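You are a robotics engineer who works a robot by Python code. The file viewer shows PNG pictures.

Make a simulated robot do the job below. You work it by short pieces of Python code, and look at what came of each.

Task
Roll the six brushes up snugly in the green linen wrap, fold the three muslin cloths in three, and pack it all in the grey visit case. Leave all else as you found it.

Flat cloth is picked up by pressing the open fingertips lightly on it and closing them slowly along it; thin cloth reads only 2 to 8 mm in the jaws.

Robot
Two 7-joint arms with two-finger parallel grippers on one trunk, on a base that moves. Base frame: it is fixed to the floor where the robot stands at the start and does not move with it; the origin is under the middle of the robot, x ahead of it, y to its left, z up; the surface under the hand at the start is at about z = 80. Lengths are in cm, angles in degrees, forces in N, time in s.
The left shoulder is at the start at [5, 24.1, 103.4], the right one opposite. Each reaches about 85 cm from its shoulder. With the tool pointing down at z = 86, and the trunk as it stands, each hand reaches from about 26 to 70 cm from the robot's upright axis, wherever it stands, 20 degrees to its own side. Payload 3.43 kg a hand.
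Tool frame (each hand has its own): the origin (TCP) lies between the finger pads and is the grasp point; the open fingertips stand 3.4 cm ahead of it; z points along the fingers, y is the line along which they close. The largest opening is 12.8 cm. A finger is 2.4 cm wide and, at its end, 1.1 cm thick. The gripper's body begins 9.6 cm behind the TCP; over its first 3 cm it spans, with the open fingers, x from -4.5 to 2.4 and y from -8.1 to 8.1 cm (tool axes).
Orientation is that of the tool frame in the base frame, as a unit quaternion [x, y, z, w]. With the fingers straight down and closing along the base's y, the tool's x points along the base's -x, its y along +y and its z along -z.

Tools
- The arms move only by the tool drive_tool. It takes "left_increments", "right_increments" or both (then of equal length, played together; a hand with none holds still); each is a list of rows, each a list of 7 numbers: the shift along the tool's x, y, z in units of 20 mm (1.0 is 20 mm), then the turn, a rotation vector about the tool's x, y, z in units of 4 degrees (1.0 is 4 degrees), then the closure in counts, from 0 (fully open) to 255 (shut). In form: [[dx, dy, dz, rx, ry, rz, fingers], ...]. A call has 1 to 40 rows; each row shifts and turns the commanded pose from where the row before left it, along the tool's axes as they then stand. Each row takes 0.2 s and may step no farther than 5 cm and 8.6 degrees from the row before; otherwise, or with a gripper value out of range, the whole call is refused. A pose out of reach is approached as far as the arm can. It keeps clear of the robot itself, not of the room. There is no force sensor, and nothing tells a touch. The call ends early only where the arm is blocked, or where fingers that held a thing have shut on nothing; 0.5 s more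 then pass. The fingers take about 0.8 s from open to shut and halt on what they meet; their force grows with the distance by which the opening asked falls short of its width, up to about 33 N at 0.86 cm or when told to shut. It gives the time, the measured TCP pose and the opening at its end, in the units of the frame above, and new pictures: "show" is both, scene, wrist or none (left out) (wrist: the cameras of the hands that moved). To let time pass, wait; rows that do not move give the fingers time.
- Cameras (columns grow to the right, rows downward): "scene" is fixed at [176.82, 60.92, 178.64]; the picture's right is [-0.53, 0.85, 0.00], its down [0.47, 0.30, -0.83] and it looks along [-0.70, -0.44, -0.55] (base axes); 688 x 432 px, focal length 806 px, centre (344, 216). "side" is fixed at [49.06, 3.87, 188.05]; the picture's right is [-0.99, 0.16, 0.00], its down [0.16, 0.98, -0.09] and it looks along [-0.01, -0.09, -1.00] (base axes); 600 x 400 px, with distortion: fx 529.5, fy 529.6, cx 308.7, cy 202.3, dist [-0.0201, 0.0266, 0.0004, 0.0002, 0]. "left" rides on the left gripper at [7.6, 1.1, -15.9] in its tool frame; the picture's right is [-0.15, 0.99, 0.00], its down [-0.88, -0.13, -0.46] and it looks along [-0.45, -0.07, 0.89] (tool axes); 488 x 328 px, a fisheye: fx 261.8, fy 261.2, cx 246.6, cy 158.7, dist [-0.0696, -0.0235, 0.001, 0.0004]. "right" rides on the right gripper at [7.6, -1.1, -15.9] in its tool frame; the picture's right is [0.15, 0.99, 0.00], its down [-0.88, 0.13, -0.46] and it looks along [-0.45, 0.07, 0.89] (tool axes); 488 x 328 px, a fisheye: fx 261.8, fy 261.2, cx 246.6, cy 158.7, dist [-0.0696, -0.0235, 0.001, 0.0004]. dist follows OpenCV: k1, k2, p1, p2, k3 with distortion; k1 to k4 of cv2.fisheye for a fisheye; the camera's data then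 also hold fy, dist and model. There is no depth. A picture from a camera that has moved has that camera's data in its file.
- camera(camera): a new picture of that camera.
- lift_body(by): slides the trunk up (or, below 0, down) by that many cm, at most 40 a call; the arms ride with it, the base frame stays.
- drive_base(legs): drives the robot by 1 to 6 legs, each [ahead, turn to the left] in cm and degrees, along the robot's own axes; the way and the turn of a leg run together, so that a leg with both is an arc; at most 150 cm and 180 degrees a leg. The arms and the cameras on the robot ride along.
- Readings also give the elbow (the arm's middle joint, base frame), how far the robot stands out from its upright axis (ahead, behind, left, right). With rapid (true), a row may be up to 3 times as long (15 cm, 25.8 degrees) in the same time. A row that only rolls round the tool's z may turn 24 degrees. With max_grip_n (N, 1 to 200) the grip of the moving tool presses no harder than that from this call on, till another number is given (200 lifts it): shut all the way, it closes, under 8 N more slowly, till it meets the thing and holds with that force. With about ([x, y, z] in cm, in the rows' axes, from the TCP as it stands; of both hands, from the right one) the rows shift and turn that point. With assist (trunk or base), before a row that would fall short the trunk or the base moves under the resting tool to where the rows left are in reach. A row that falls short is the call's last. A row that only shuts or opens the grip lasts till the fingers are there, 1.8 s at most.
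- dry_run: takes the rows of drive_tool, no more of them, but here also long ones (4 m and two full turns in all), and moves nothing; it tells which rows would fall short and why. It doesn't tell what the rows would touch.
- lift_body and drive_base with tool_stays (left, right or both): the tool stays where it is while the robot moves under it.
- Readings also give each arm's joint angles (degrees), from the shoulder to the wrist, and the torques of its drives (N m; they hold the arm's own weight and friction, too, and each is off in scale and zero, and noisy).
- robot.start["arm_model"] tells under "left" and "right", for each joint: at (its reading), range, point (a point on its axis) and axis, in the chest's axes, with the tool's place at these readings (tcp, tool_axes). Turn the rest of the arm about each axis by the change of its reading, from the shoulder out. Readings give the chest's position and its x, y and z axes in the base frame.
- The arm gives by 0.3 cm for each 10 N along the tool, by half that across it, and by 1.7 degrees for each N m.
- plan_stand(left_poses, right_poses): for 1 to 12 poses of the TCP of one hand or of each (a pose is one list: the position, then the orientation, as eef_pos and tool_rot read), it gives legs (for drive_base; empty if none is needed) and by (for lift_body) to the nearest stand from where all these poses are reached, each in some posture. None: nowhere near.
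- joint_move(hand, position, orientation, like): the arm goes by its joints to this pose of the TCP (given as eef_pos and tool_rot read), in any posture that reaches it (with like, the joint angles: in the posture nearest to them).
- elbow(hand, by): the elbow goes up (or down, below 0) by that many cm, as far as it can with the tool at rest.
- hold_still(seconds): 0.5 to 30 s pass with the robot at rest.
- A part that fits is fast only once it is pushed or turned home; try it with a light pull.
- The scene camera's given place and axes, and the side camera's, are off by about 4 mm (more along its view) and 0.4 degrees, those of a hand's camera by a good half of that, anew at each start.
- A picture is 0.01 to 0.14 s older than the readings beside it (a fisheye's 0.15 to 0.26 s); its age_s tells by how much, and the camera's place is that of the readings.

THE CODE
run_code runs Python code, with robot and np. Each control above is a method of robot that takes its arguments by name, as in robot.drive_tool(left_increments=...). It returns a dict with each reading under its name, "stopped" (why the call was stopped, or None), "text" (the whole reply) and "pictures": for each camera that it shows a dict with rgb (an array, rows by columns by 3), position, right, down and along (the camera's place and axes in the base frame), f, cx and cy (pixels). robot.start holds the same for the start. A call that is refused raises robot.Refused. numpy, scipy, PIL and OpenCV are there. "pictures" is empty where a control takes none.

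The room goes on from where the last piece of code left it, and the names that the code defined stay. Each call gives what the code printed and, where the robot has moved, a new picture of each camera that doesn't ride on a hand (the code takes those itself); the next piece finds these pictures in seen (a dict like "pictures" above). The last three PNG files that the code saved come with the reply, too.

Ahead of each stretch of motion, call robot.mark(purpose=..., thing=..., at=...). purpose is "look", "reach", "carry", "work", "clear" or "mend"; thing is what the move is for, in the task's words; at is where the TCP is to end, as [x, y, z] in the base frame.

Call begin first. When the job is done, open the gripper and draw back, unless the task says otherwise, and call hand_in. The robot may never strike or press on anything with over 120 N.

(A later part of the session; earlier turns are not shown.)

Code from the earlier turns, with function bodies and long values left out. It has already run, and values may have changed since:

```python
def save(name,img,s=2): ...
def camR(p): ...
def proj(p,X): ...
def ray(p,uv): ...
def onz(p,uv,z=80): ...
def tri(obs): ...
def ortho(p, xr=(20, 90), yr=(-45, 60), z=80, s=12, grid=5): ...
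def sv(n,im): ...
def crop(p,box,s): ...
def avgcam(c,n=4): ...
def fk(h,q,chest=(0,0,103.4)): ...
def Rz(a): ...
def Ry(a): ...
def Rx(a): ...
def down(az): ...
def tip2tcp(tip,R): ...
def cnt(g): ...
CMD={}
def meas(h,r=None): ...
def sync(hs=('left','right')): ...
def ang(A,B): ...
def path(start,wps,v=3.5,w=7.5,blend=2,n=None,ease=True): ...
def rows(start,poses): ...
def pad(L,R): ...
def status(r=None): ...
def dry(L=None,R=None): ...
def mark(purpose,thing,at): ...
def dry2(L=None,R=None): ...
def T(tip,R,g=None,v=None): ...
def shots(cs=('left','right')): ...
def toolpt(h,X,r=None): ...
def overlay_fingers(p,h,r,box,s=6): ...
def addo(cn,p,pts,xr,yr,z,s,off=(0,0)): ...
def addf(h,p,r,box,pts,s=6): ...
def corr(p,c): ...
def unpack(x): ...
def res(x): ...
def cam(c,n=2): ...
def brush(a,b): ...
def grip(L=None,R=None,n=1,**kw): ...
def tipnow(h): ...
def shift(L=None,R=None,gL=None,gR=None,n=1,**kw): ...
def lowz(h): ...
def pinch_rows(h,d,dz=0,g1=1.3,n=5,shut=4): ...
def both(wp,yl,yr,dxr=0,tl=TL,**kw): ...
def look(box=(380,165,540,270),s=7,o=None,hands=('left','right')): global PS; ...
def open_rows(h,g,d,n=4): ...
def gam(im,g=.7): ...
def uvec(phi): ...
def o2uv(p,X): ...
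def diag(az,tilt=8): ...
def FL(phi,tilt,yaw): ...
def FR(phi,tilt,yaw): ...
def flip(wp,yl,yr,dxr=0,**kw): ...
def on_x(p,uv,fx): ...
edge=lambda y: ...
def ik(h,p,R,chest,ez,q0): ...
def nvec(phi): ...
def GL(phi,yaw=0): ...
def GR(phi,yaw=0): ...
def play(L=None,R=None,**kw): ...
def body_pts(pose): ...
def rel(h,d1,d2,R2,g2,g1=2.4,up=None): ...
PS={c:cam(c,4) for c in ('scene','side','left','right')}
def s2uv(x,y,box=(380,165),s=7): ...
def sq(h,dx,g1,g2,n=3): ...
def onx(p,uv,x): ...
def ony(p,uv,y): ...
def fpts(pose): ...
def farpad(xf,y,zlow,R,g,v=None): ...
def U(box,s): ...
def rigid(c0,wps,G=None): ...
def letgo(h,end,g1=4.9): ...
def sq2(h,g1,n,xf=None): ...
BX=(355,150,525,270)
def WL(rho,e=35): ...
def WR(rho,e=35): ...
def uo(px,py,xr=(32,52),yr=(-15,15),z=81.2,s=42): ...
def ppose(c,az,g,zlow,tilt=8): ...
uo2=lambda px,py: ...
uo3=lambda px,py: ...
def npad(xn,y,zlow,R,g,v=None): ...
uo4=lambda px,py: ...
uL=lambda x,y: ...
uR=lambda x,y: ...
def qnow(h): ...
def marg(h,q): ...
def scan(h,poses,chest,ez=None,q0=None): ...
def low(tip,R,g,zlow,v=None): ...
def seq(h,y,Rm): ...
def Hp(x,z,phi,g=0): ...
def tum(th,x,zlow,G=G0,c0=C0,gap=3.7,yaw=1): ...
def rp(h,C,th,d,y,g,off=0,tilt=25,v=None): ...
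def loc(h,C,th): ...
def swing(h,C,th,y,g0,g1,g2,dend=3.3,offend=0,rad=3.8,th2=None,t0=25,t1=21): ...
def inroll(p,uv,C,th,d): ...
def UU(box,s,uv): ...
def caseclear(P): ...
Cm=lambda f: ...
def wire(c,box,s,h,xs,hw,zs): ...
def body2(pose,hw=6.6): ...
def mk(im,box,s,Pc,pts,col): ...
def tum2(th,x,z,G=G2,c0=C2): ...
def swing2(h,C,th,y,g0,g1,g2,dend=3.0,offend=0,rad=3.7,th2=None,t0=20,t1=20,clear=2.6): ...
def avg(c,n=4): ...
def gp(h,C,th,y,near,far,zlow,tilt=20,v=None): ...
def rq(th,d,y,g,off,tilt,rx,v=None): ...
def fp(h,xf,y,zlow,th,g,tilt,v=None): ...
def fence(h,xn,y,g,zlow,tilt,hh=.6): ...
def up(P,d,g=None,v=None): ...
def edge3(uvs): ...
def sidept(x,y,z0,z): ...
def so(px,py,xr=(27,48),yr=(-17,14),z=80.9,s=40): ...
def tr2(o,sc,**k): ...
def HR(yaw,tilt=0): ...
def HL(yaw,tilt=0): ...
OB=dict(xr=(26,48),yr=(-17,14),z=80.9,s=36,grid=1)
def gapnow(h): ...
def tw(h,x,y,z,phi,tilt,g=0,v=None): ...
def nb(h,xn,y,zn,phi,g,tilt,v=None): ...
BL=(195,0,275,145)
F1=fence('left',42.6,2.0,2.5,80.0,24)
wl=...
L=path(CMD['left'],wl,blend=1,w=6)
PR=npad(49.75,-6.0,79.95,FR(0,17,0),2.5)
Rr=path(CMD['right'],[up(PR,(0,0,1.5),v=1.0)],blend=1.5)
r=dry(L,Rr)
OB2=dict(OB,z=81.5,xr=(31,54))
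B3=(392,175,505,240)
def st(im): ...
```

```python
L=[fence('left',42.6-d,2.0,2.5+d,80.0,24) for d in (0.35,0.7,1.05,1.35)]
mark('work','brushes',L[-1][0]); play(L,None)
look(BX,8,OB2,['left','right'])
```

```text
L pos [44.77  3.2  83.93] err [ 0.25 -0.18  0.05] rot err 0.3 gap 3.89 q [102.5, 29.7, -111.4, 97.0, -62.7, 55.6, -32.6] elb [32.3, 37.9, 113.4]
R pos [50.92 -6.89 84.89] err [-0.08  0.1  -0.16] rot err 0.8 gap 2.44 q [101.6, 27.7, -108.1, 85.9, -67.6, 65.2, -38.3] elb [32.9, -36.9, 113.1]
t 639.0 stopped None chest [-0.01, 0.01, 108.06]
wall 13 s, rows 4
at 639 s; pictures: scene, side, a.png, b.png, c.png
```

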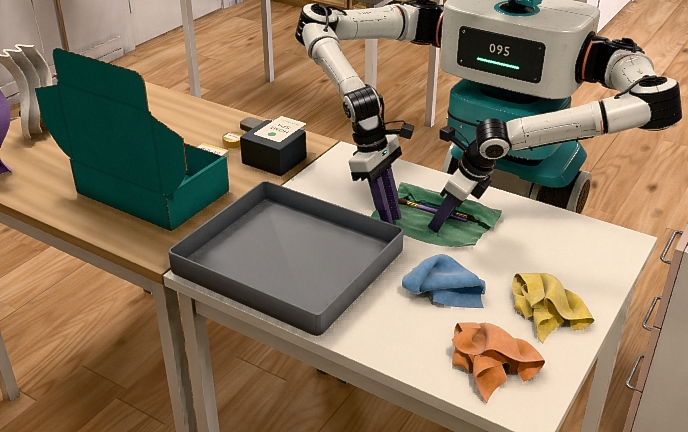

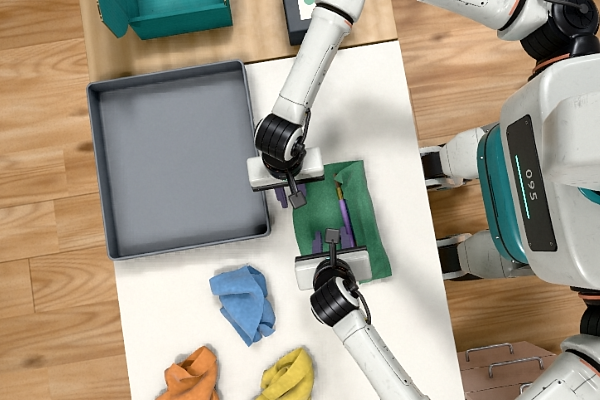

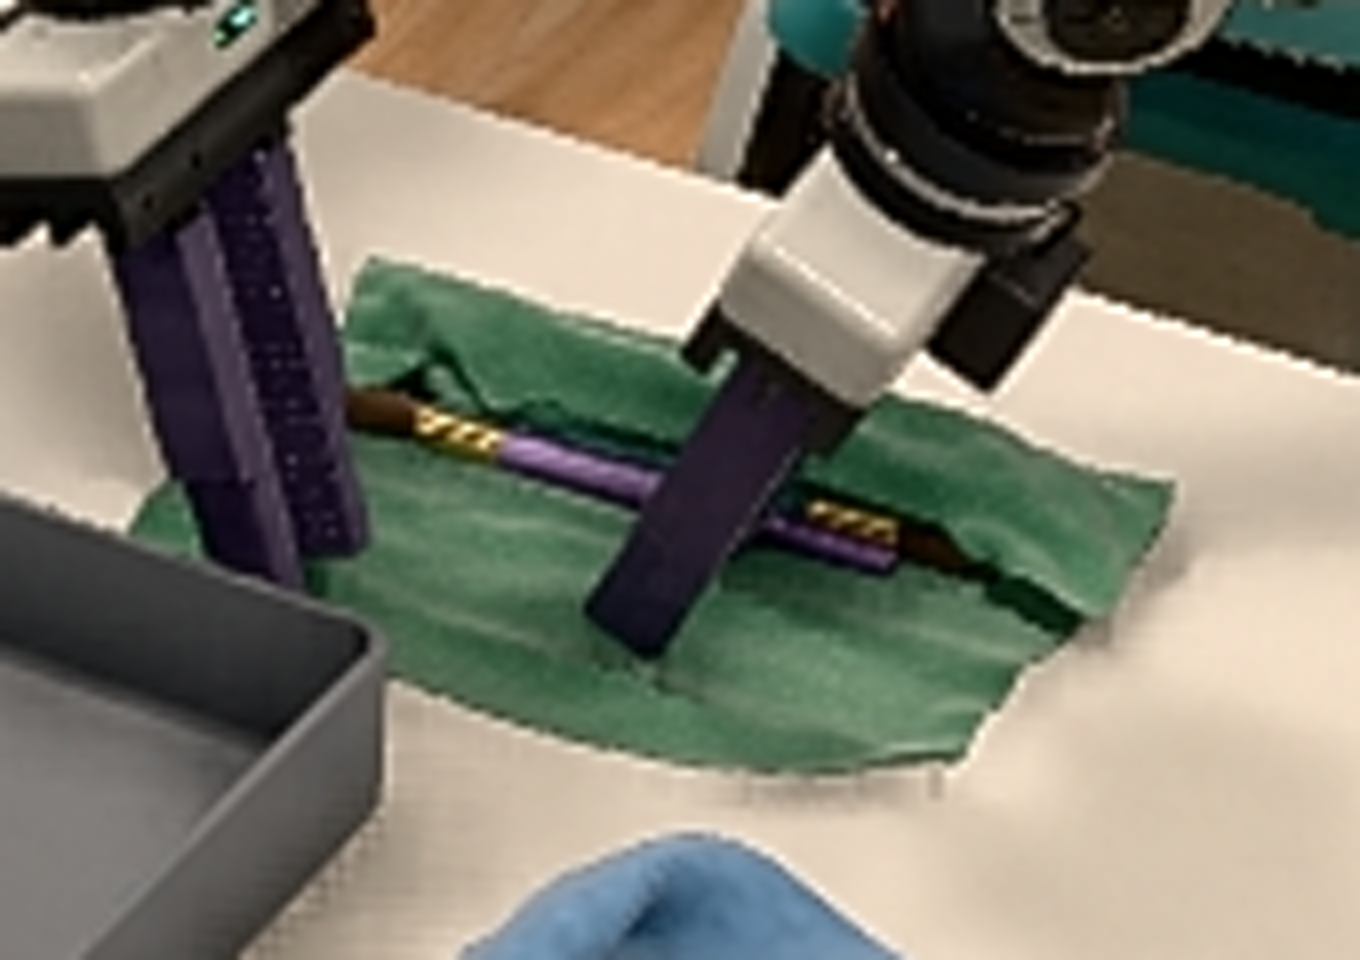

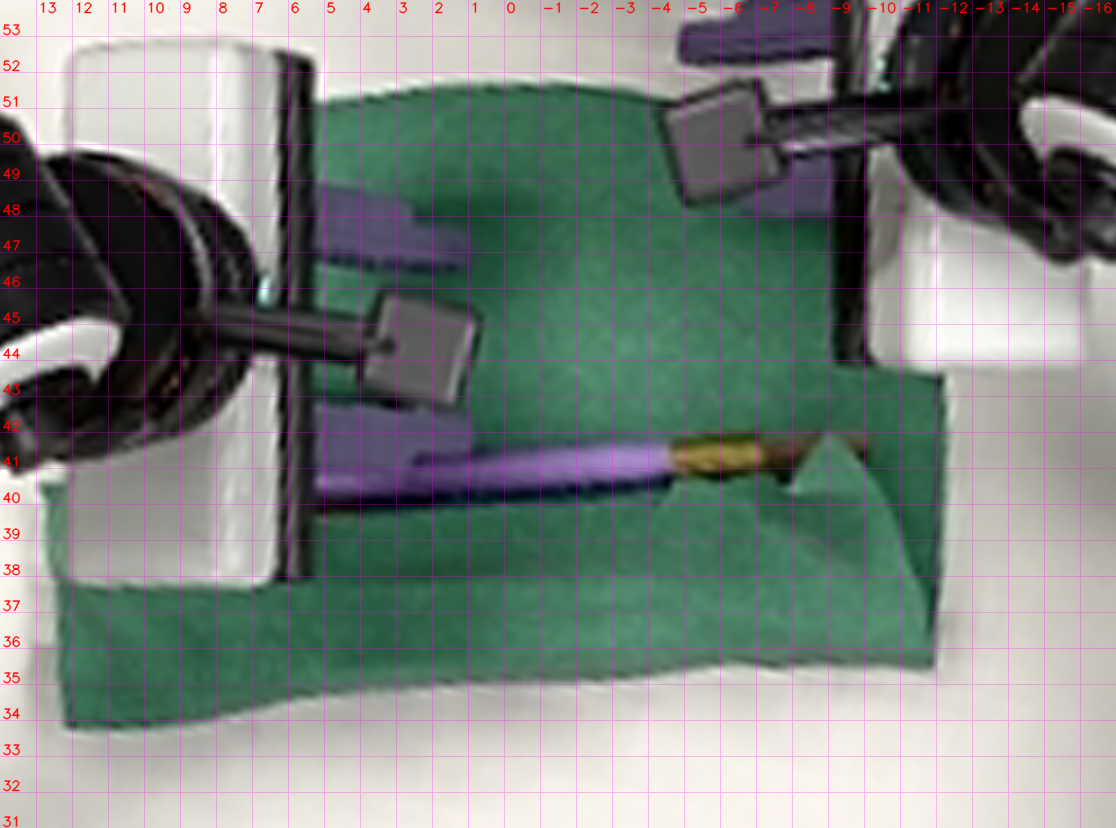

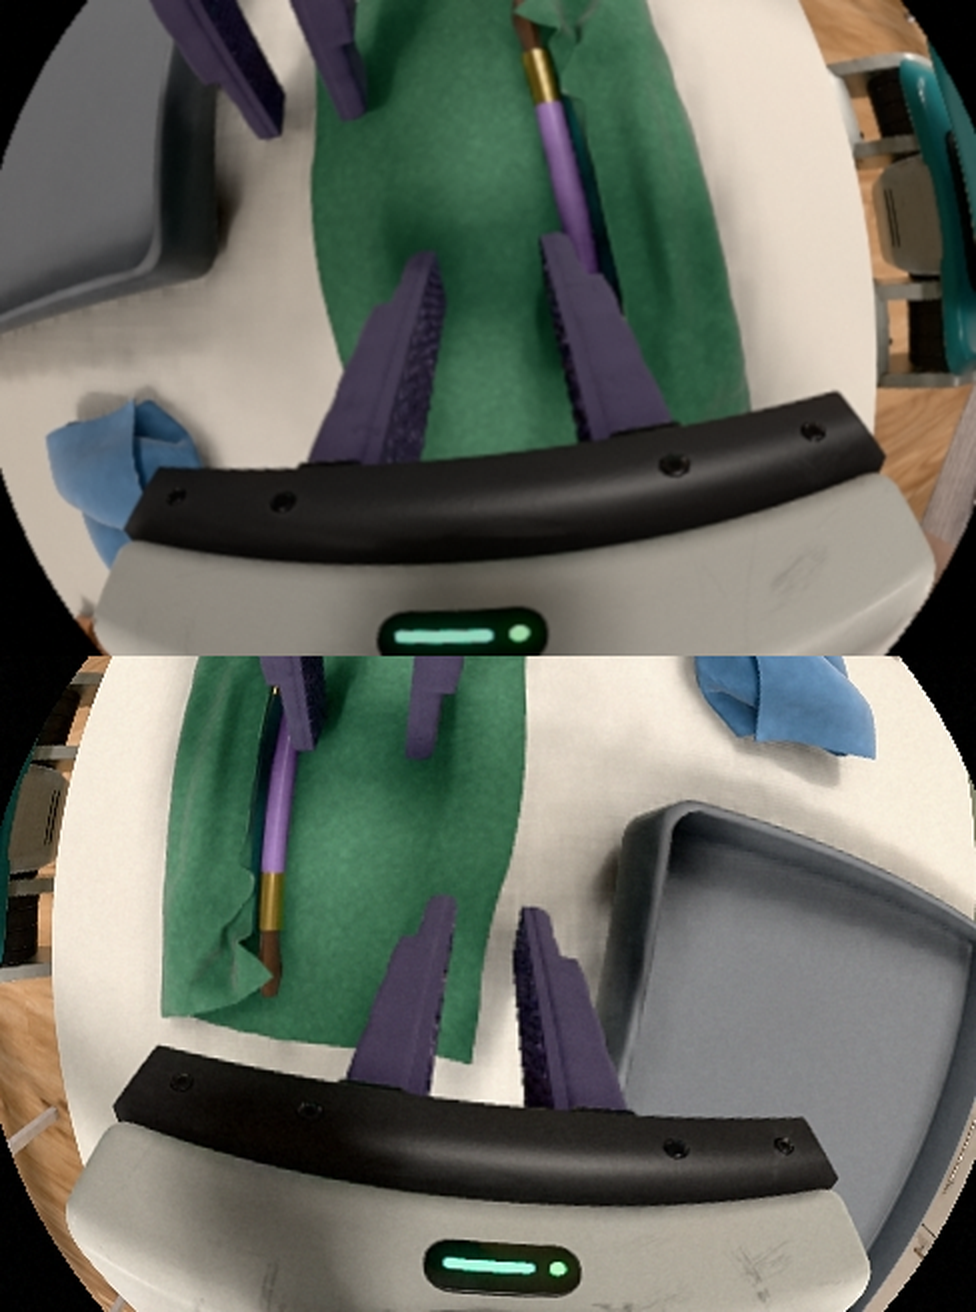

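```python
PS['side']=avg('side',4); PS['scene']=avg('scene',4)
B3=(465,195,510,240); sv('a.png',gam(crop(PS['scene'],B3,20),0.7))
sv('b.png',ortho(PS['side'],xr=(32,46),yr=(6,17),z=81,s=60,grid=1))
for uv in [(1100,617),(1085,618),(1040,597),(990,572),(1130,570),(1170,484)]:
    print(uv,[onz(PS['scene'],UU(BX,8,uv),z).round(2).tolist() for z in (80.6,81.2,81.8)])
```

```text
(1100, 617) [[39.57, 12.59, 80.6], [40.41, 12.89, 81.2], [41.26, 13.18, 81.8]]
(1085, 618) [[39.83, 12.27, 80.6], [40.67, 12.57, 81.2], [41.51, 12.86, 81.8]]
(1040, 597) [[39.55, 10.84, 80.6], [40.39, 11.14, 81.2], [41.24, 11.45, 81.8]]
(990, 572) [[39.16, 9.2, 80.6], [40.01, 9.52, 81.2], [40.85, 9.83, 81.8]]
(1130, 570) [[37.04, 12.38, 80.6], [37.9, 12.67, 81.2], [38.76, 12.97, 81.8]]
(1170, 484) [[32.49, 11.63, 80.6], [33.38, 11.93, 81.2], [34.27, 12.23, 81.8]]
at 639 s; pictures: a.png, b.png
```

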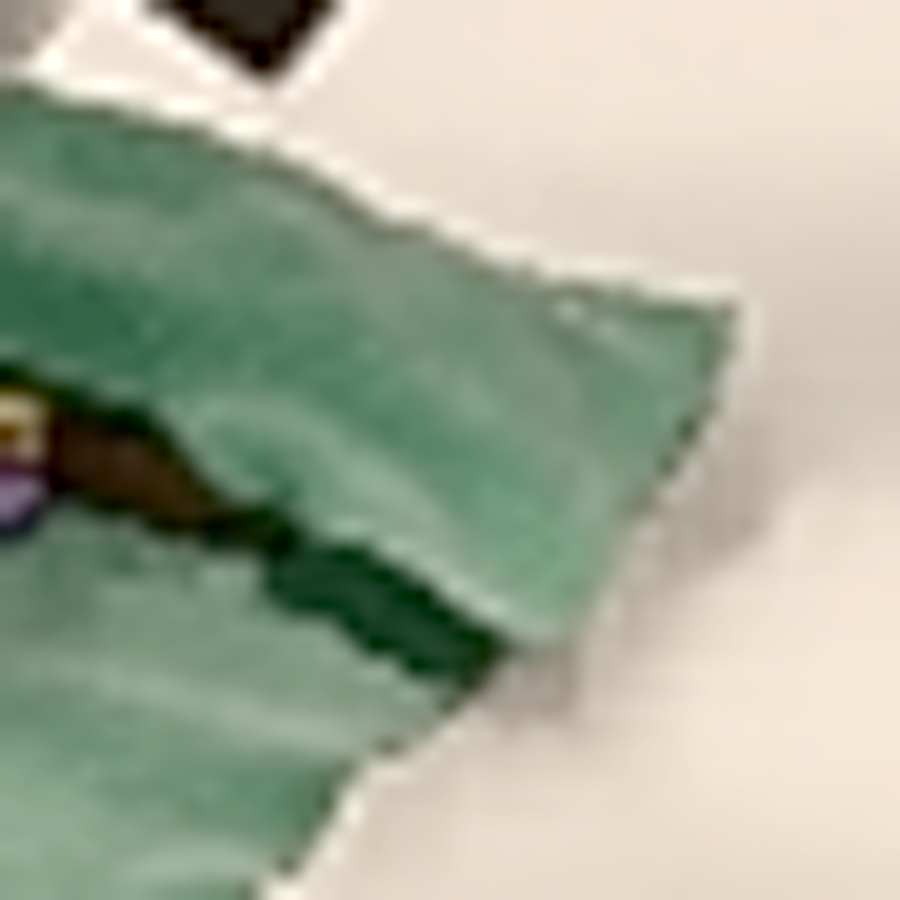

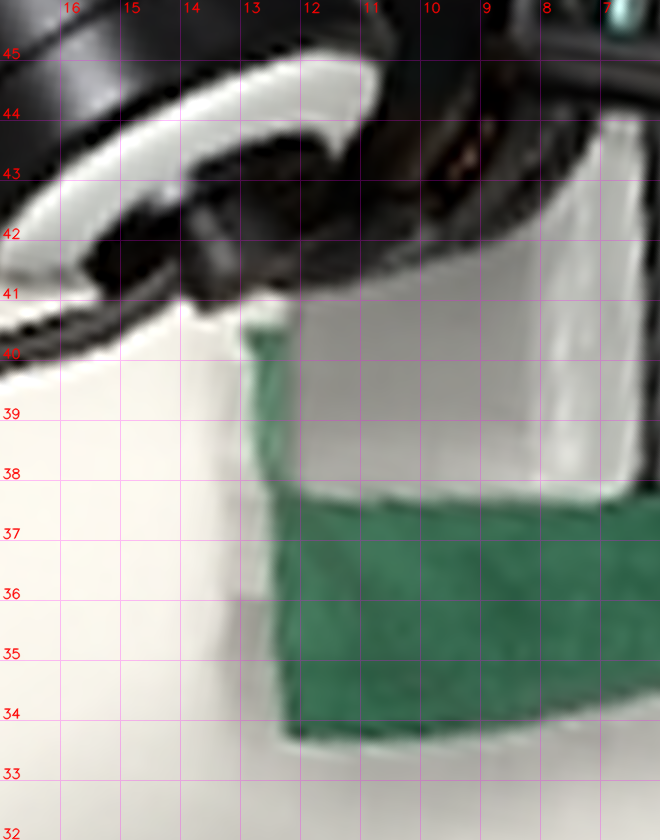

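```python
Rg=FL(35,8,0); G=low((39.3,12.5),Rg,2.2,80.3)
print(fpts(G).round(2))
wl=[up(CMD['left'],(0.5,0.3,1.8),v=1.2),low((43.6,10.5),FL(28,12,0),2.2,82.0,2.5),low((42.0,12.6),Rg,2.2,80.6,1.6),low((40.8,12.5),Rg,2.2,80.3,1.0),G+(0.7,)]
L=path(CMD['left'],wl,blend=1.2)
Rr=path(CMD['right'],[up(PR,(-0.6,0,0.0),v=0.8)],blend=1.2)
r=dry(L,Rr)
if 'every row' in r['text']:
    mark('mend','near flap of the green linen wrap',G[0]); play(L,Rr)
look(BX,8,OB2,['left'])
```

```text
[[38.49 11.31 82.47]
 [37.59 11.31 83.1 ]
 [40.3  11.31 81.2 ]
 [41.2  11.31 80.57]
 [38.3  13.69 82.19]
 [37.4  13.69 82.82]
 [40.11 13.69 80.93]
 [41.01 13.69 80.3 ]]
12 rows; every row is in reach
L pos [41.33 12.87 84.35] err [ 0.1  -0.1  -0.11] rot err 0.5 gap 2.27 q [99.5, 25.1, -114.3, 75.6, -45.7, 92.5, -44.7] elb [33.6, 35.6, 111.81]
R pos [50.37 -6.86 83.63] err [-0.03  0.13  0.08] rot err 0.6 gap 2.44 q [101.7, 27.9, -110.1, 87.4, -67.5, 62.7, -37.8] elb [32.8, -37.0, 113.0]
t 641.7 stopped None chest [-0.04, -0.0, 107.9]
wall 30 s, rows 12
at 642 s; pictures: scene, side, a.png, b.png, c.png
```

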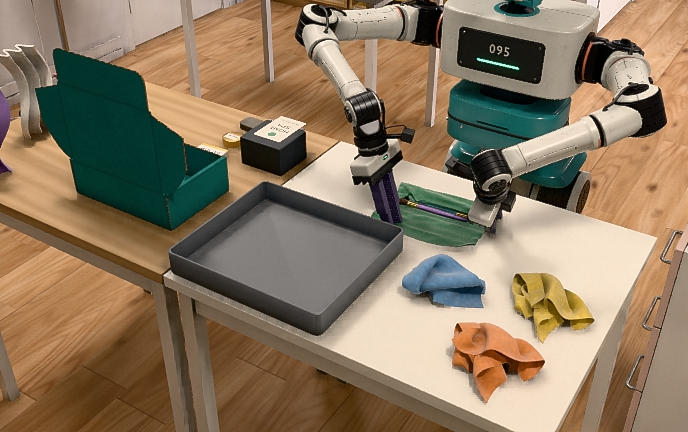

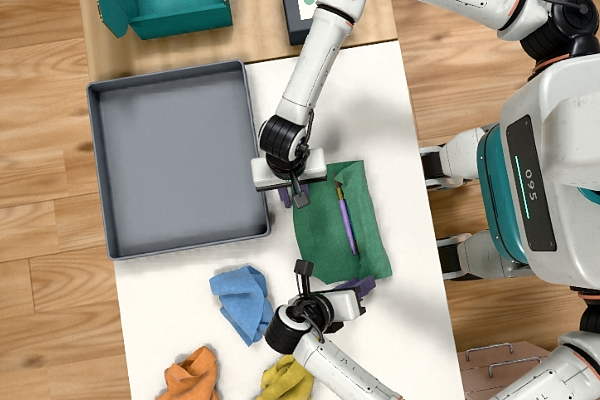

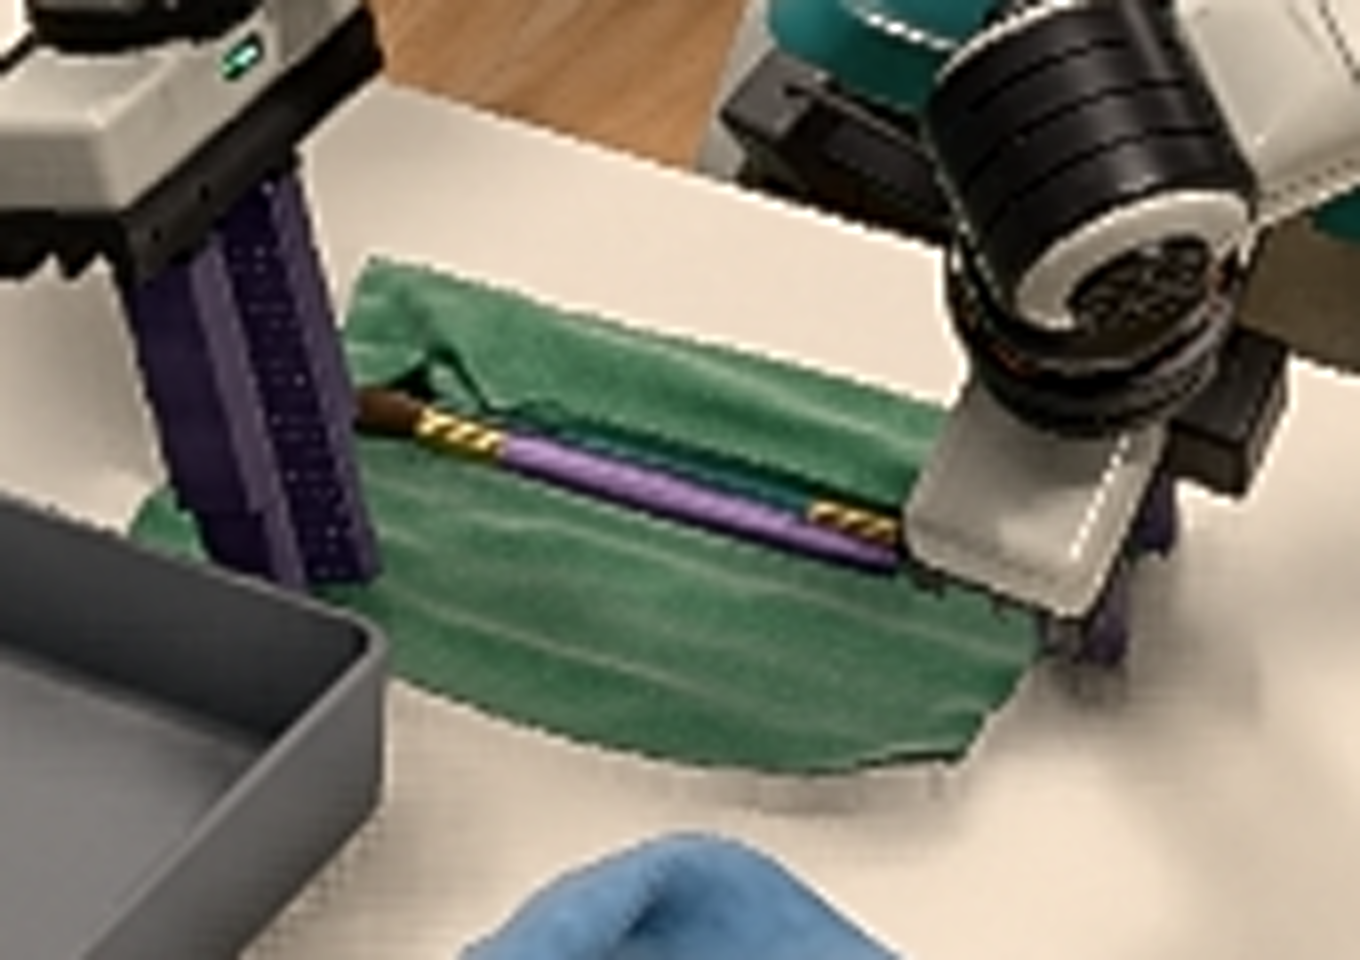

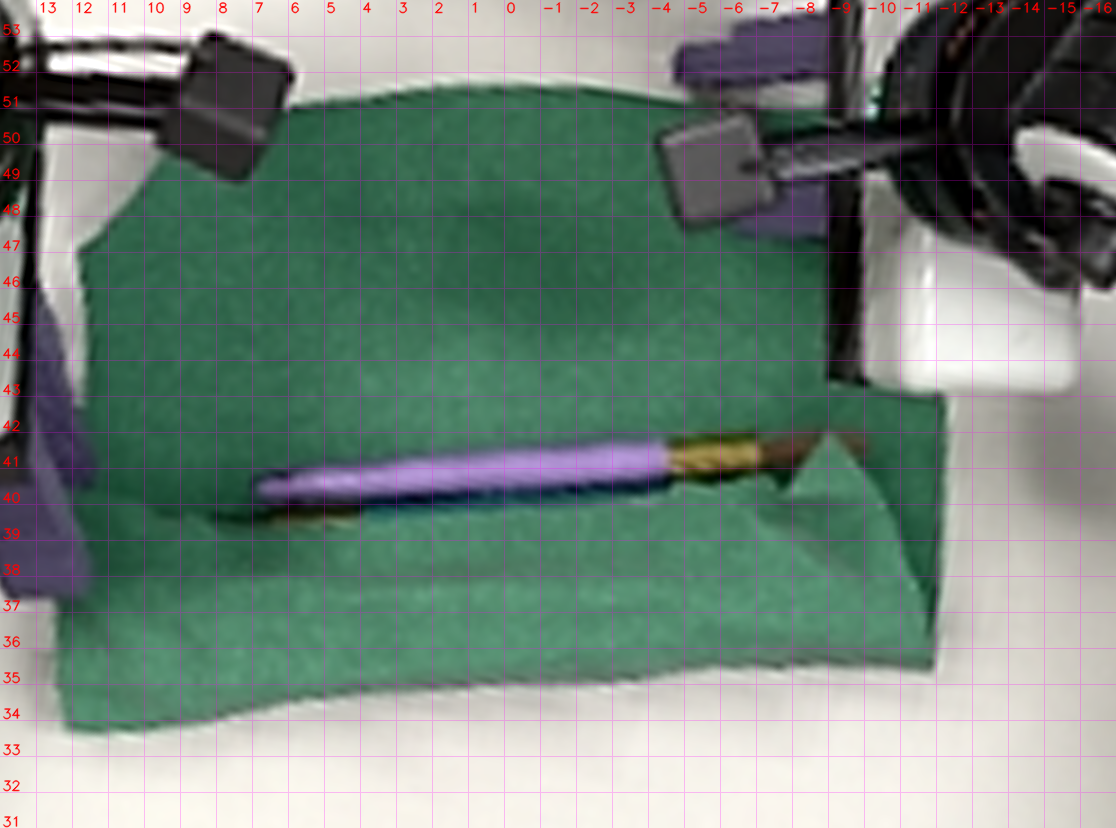

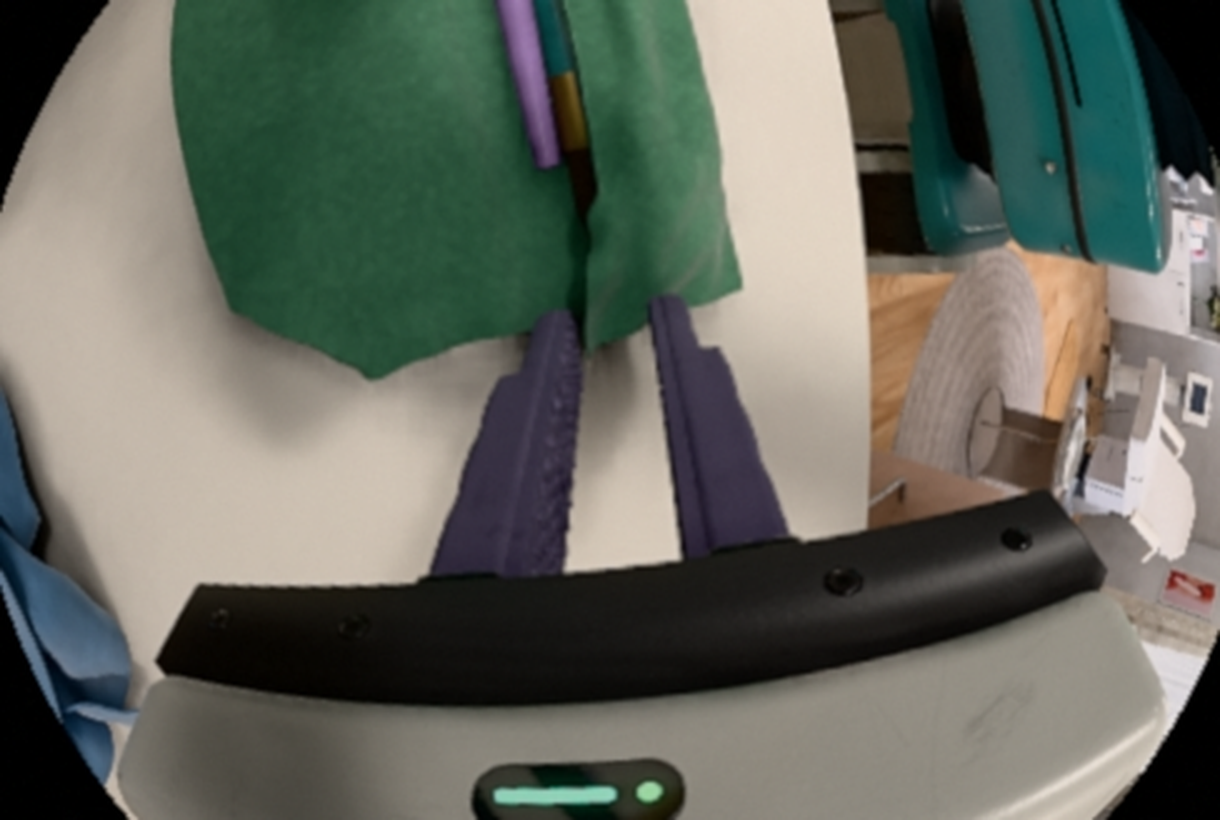

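```python
mark('mend','near flap of the green linen wrap',G[0]); play([up(G,(0,0,-0.15),0.0)],None)
if gapnow('left')>0.1:
    wl=[tw('left',38.3,12.4,84.0,30,12),tw('left',35.6,12.4,86.0,20,15),tw('left',32.2,12.4,86.0,8,16),tw('left',29.5,12.4,84.0,2,16),tw('left',28.5,12.4,81.5,0,16)]
    L=path(CMD['left'],wl,v=1.4,w=6,blend=1.5)
    r=dry(L,None)
    if 'every row' in r['text']:
        mark('mend','near flap of the green linen wrap',L[-1][0]); play(L,None)
OB3=dict(OB,z=81.5,xr=(25,48))
look(BX,8,OB3,['left','right'])
```

```text
L pos [41.33 12.82 84.22] err [ 0.1  -0.15 -0.09] rot err 0.5 gap 0.13 q [99.4, 25.0, -114.3, 75.6, -45.8, 92.3, -44.7] elb [33.6, 35.6, 111.81]
R pos [50.37 -6.87 83.63] err [-0.03  0.12  0.08] rot err 0.7 gap 2.44 q [101.7, 27.9, -110.1, 87.4, -67.5, 62.7, -37.8] elb [32.8, -37.0, 113.0]
t 642.5 stopped None chest [-0.04, -0.0, 107.9]
wall 11 s, rows 1
14 rows; every row is in reach
L pos [28.61 13.19 84.66] err [ 0.11 -0.15 -0.11] rot err 0.5 gap 0.13 q [115.2, 53.7, -118.2, 140.8, -83.6, 58.4, -8.0] elb [23.3, 48.0, 115.5]
R pos [50.37 -6.87 83.63] err [-0.03  0.12  0.08] rot err 0.7 gap 2.44 q [101.7, 27.9, -110.1, 87.4, -67.5, 62.7, -37.8] elb [32.8, -37.0, 113.0]
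t 645.7 stopped None chest [-0.03, -0.0, 107.92]
wall 47 s, rows 14
at 646 s; pictures: scene, side, a.png, b.png, c.png
```

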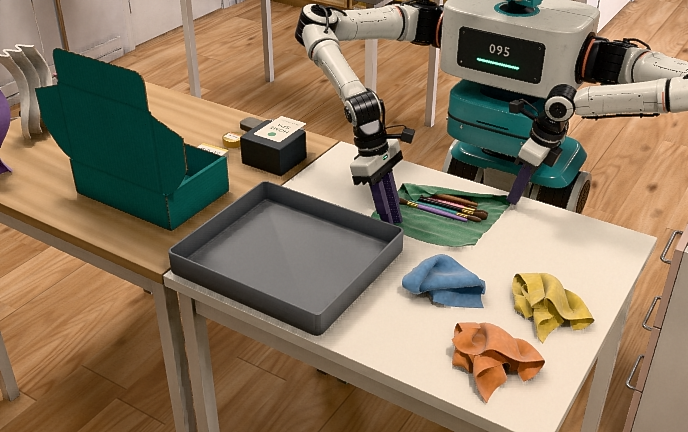

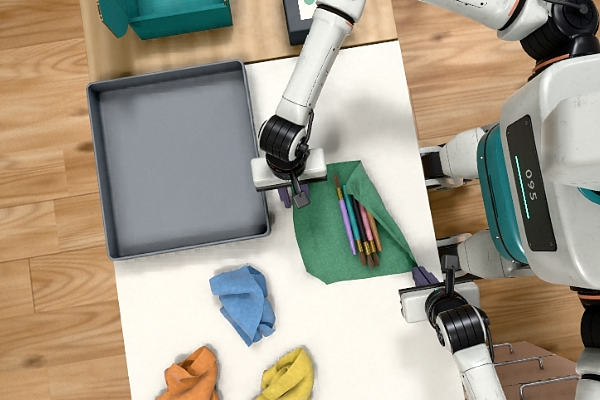

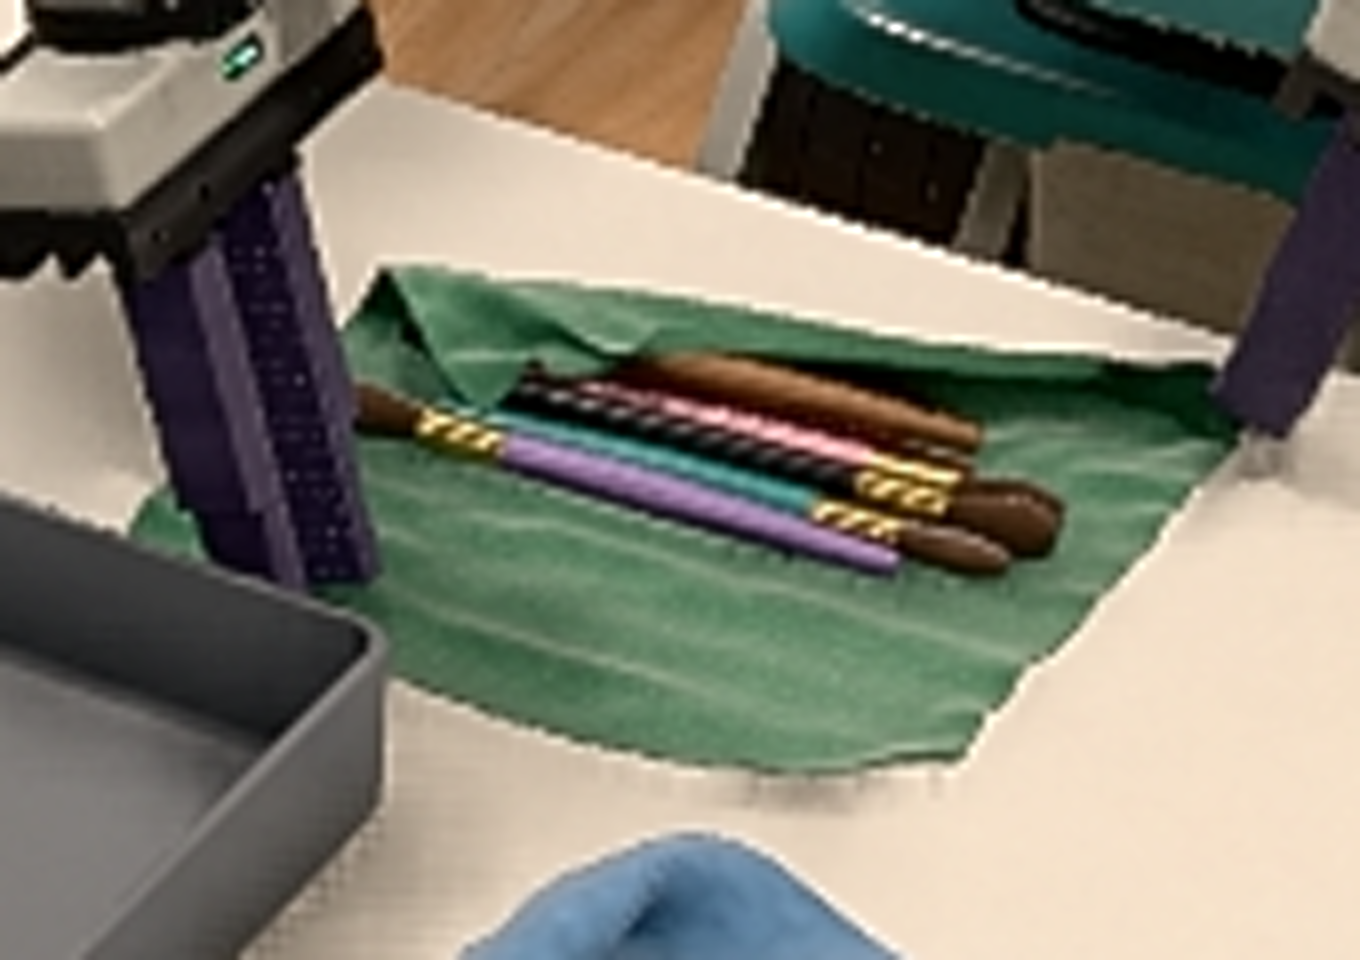

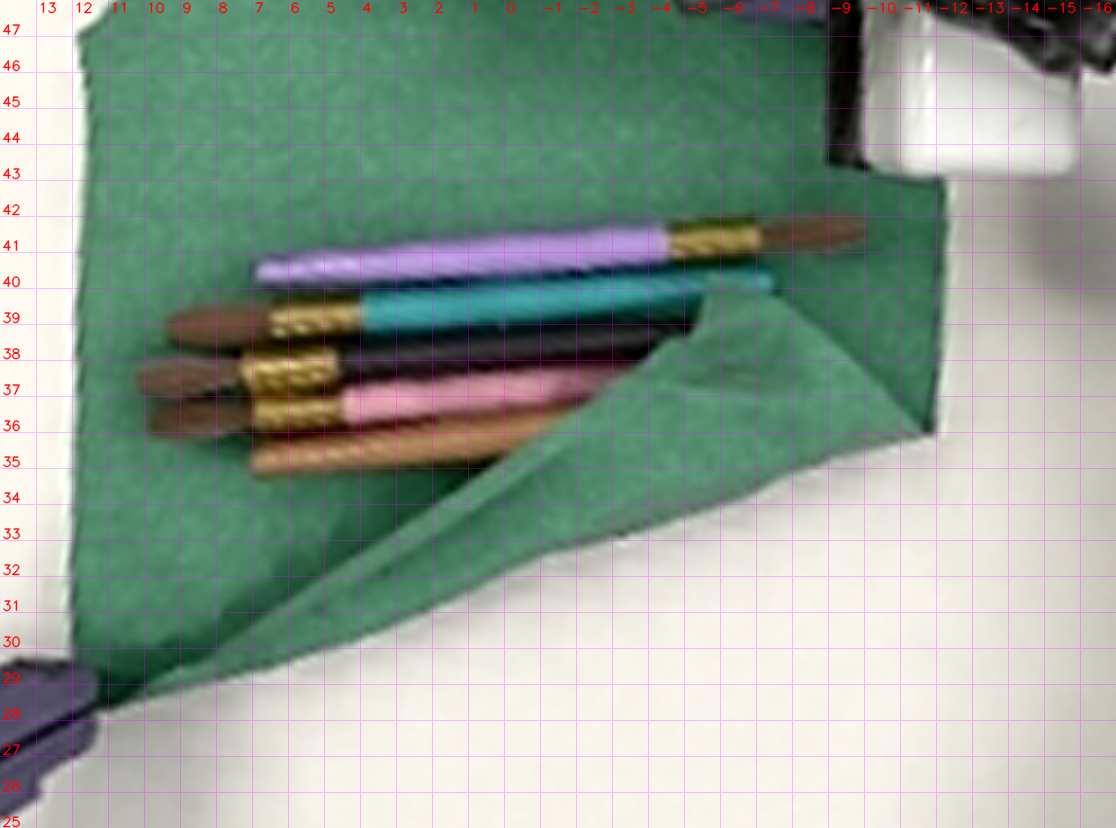

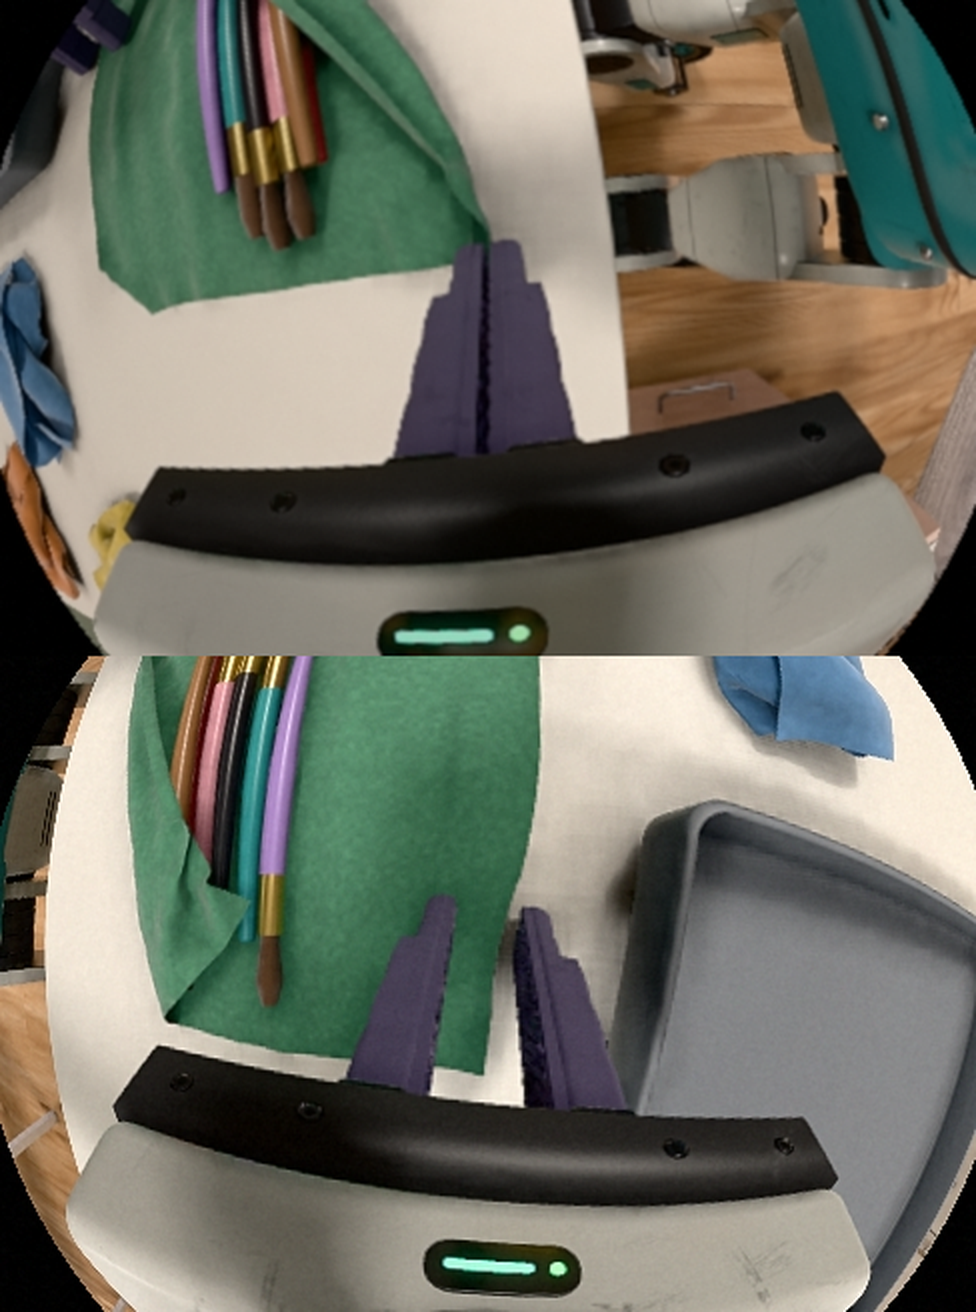

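```python
wr=[up(CMD['right'],(-1,0.3,2.5),1.5,1.8),low((37,2.5),FR(0,18,0),0,84.5,3.2),low((33.5,4.4),FR(0,18,0),0,83.4,1.8),low((33.2,4.4),FR(0,18,0),0,81.1,1.1),low((31.2,3.0),FR(0,14,0),0,81.0,1.1),low((30.0,-1.5),FR(0,6,0),0,80.9,1.2),low((29.8,-9.5),FR(0,2,0),0,80.8,1.3)]
Rr=path(CMD['right'],wr,blend=1.2)
print(np.array([np.r_[fpts(p).mean(0)[:2],fpts(p)[:,2].min(),p[2]] for p in Rr]).round(1))
r=dry(None,Rr)
```

```text
[[50.1 -5.9 80.7  2.2]
 [49.3 -5.6 82.1  1.6]
 [47.1 -4.2 82.8  1.2]
 [44.6 -2.5 83.3  0.9]
 [42.  -0.8 83.7  0.6]
 [39.4  0.9 84.1  0.3]
 [37.   2.4 84.4  0. ]
 [35.4  3.4 84.   0. ]
 [34.   4.1 83.5  0. ]
 [33.4  4.4 82.7  0. ]
 [33.3  4.4 81.6  0. ]
 [32.7  4.1 81.1  0. ]
 [31.8  3.4 81.   0. ]
 [31.1  2.5 81.   0. ]
 [30.8  1.3 81.   0. ]
 [30.4  0.1 80.9  0. ]
 [30.1 -1.2 80.9  0. ]
 [30.  -2.5 80.9  0. ]
 [29.9 -3.8 80.9  0. ]
 [29.9 -5.1 80.9  0. ]
 [29.9 -6.4 80.8  0. ]
 [29.8 -7.7 80.8  0. ]
 [29.8 -8.9 80.8  0. ]
 [29.8 -9.5 80.8  0. ]]
24 rows; every row is in reach
at 646 s; pictures: scene, side
```

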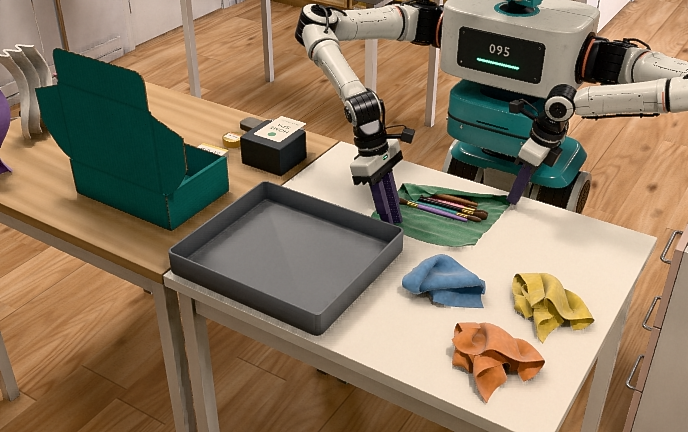

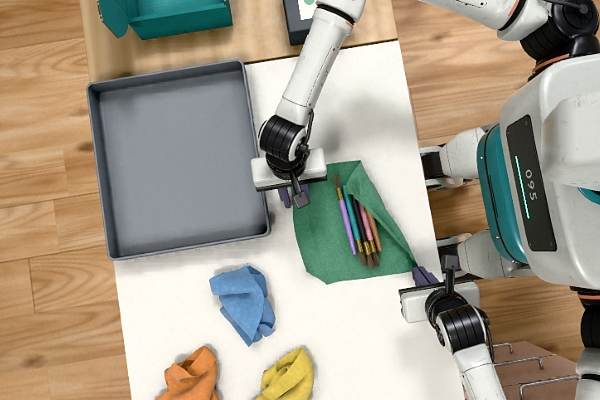

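```python
wr=[up(CMD['right'],(-1,0.3,2.5),1.5,1.8),low((37,4.2),FR(0,20,0),0,84.5,3.2),low((33.4,6.3),FR(0,20,0),0,83.6,1.8),low((33.1,6.3),FR(0,20,0),0,81.1,1.1),low((31.0,4.4),FR(0,15,0),0,81.0,1.1),low((29.9,-0.5),FR(0,6,0),0,80.9,1.2),low((29.8,-9.5),FR(0,2,0),0,80.8,1.3)]
Rr=path(CMD['right'],wr,blend=1.2)
r=dry(None,Rr)
if 'every row' in r['text']:
    mark('mend','near flap of the green linen wrap',Rr[-1][0]); play(None,Rr)
look(BX,8,OB3,['left','right'])
```

```text
26 rows; every row is in reach
L pos [28.66 13.2  84.67] err [ 0.16 -0.14 -0.1 ] rot err 0.5 gap 0.13 q [115.3, 53.7, -118.1, 140.8, -83.4, 58.5, -8.1] elb [23.3, 48.1, 115.5]
R pos [29.78 -9.58 84.27] err [-0.02  0.04  0.03] rot err 0.8 gap 0.0 q [119.5, 28.7, -118.7, 131.8, -77.7, 61.7, 3.1] elb [29.9, -37.5, 120.8]
t 651.5 stopped None chest [0.01, 0.01, 107.87]
wall 60 s, rows 26
at 651 s; pictures: scene, side, a.png, b.png, c.png
```

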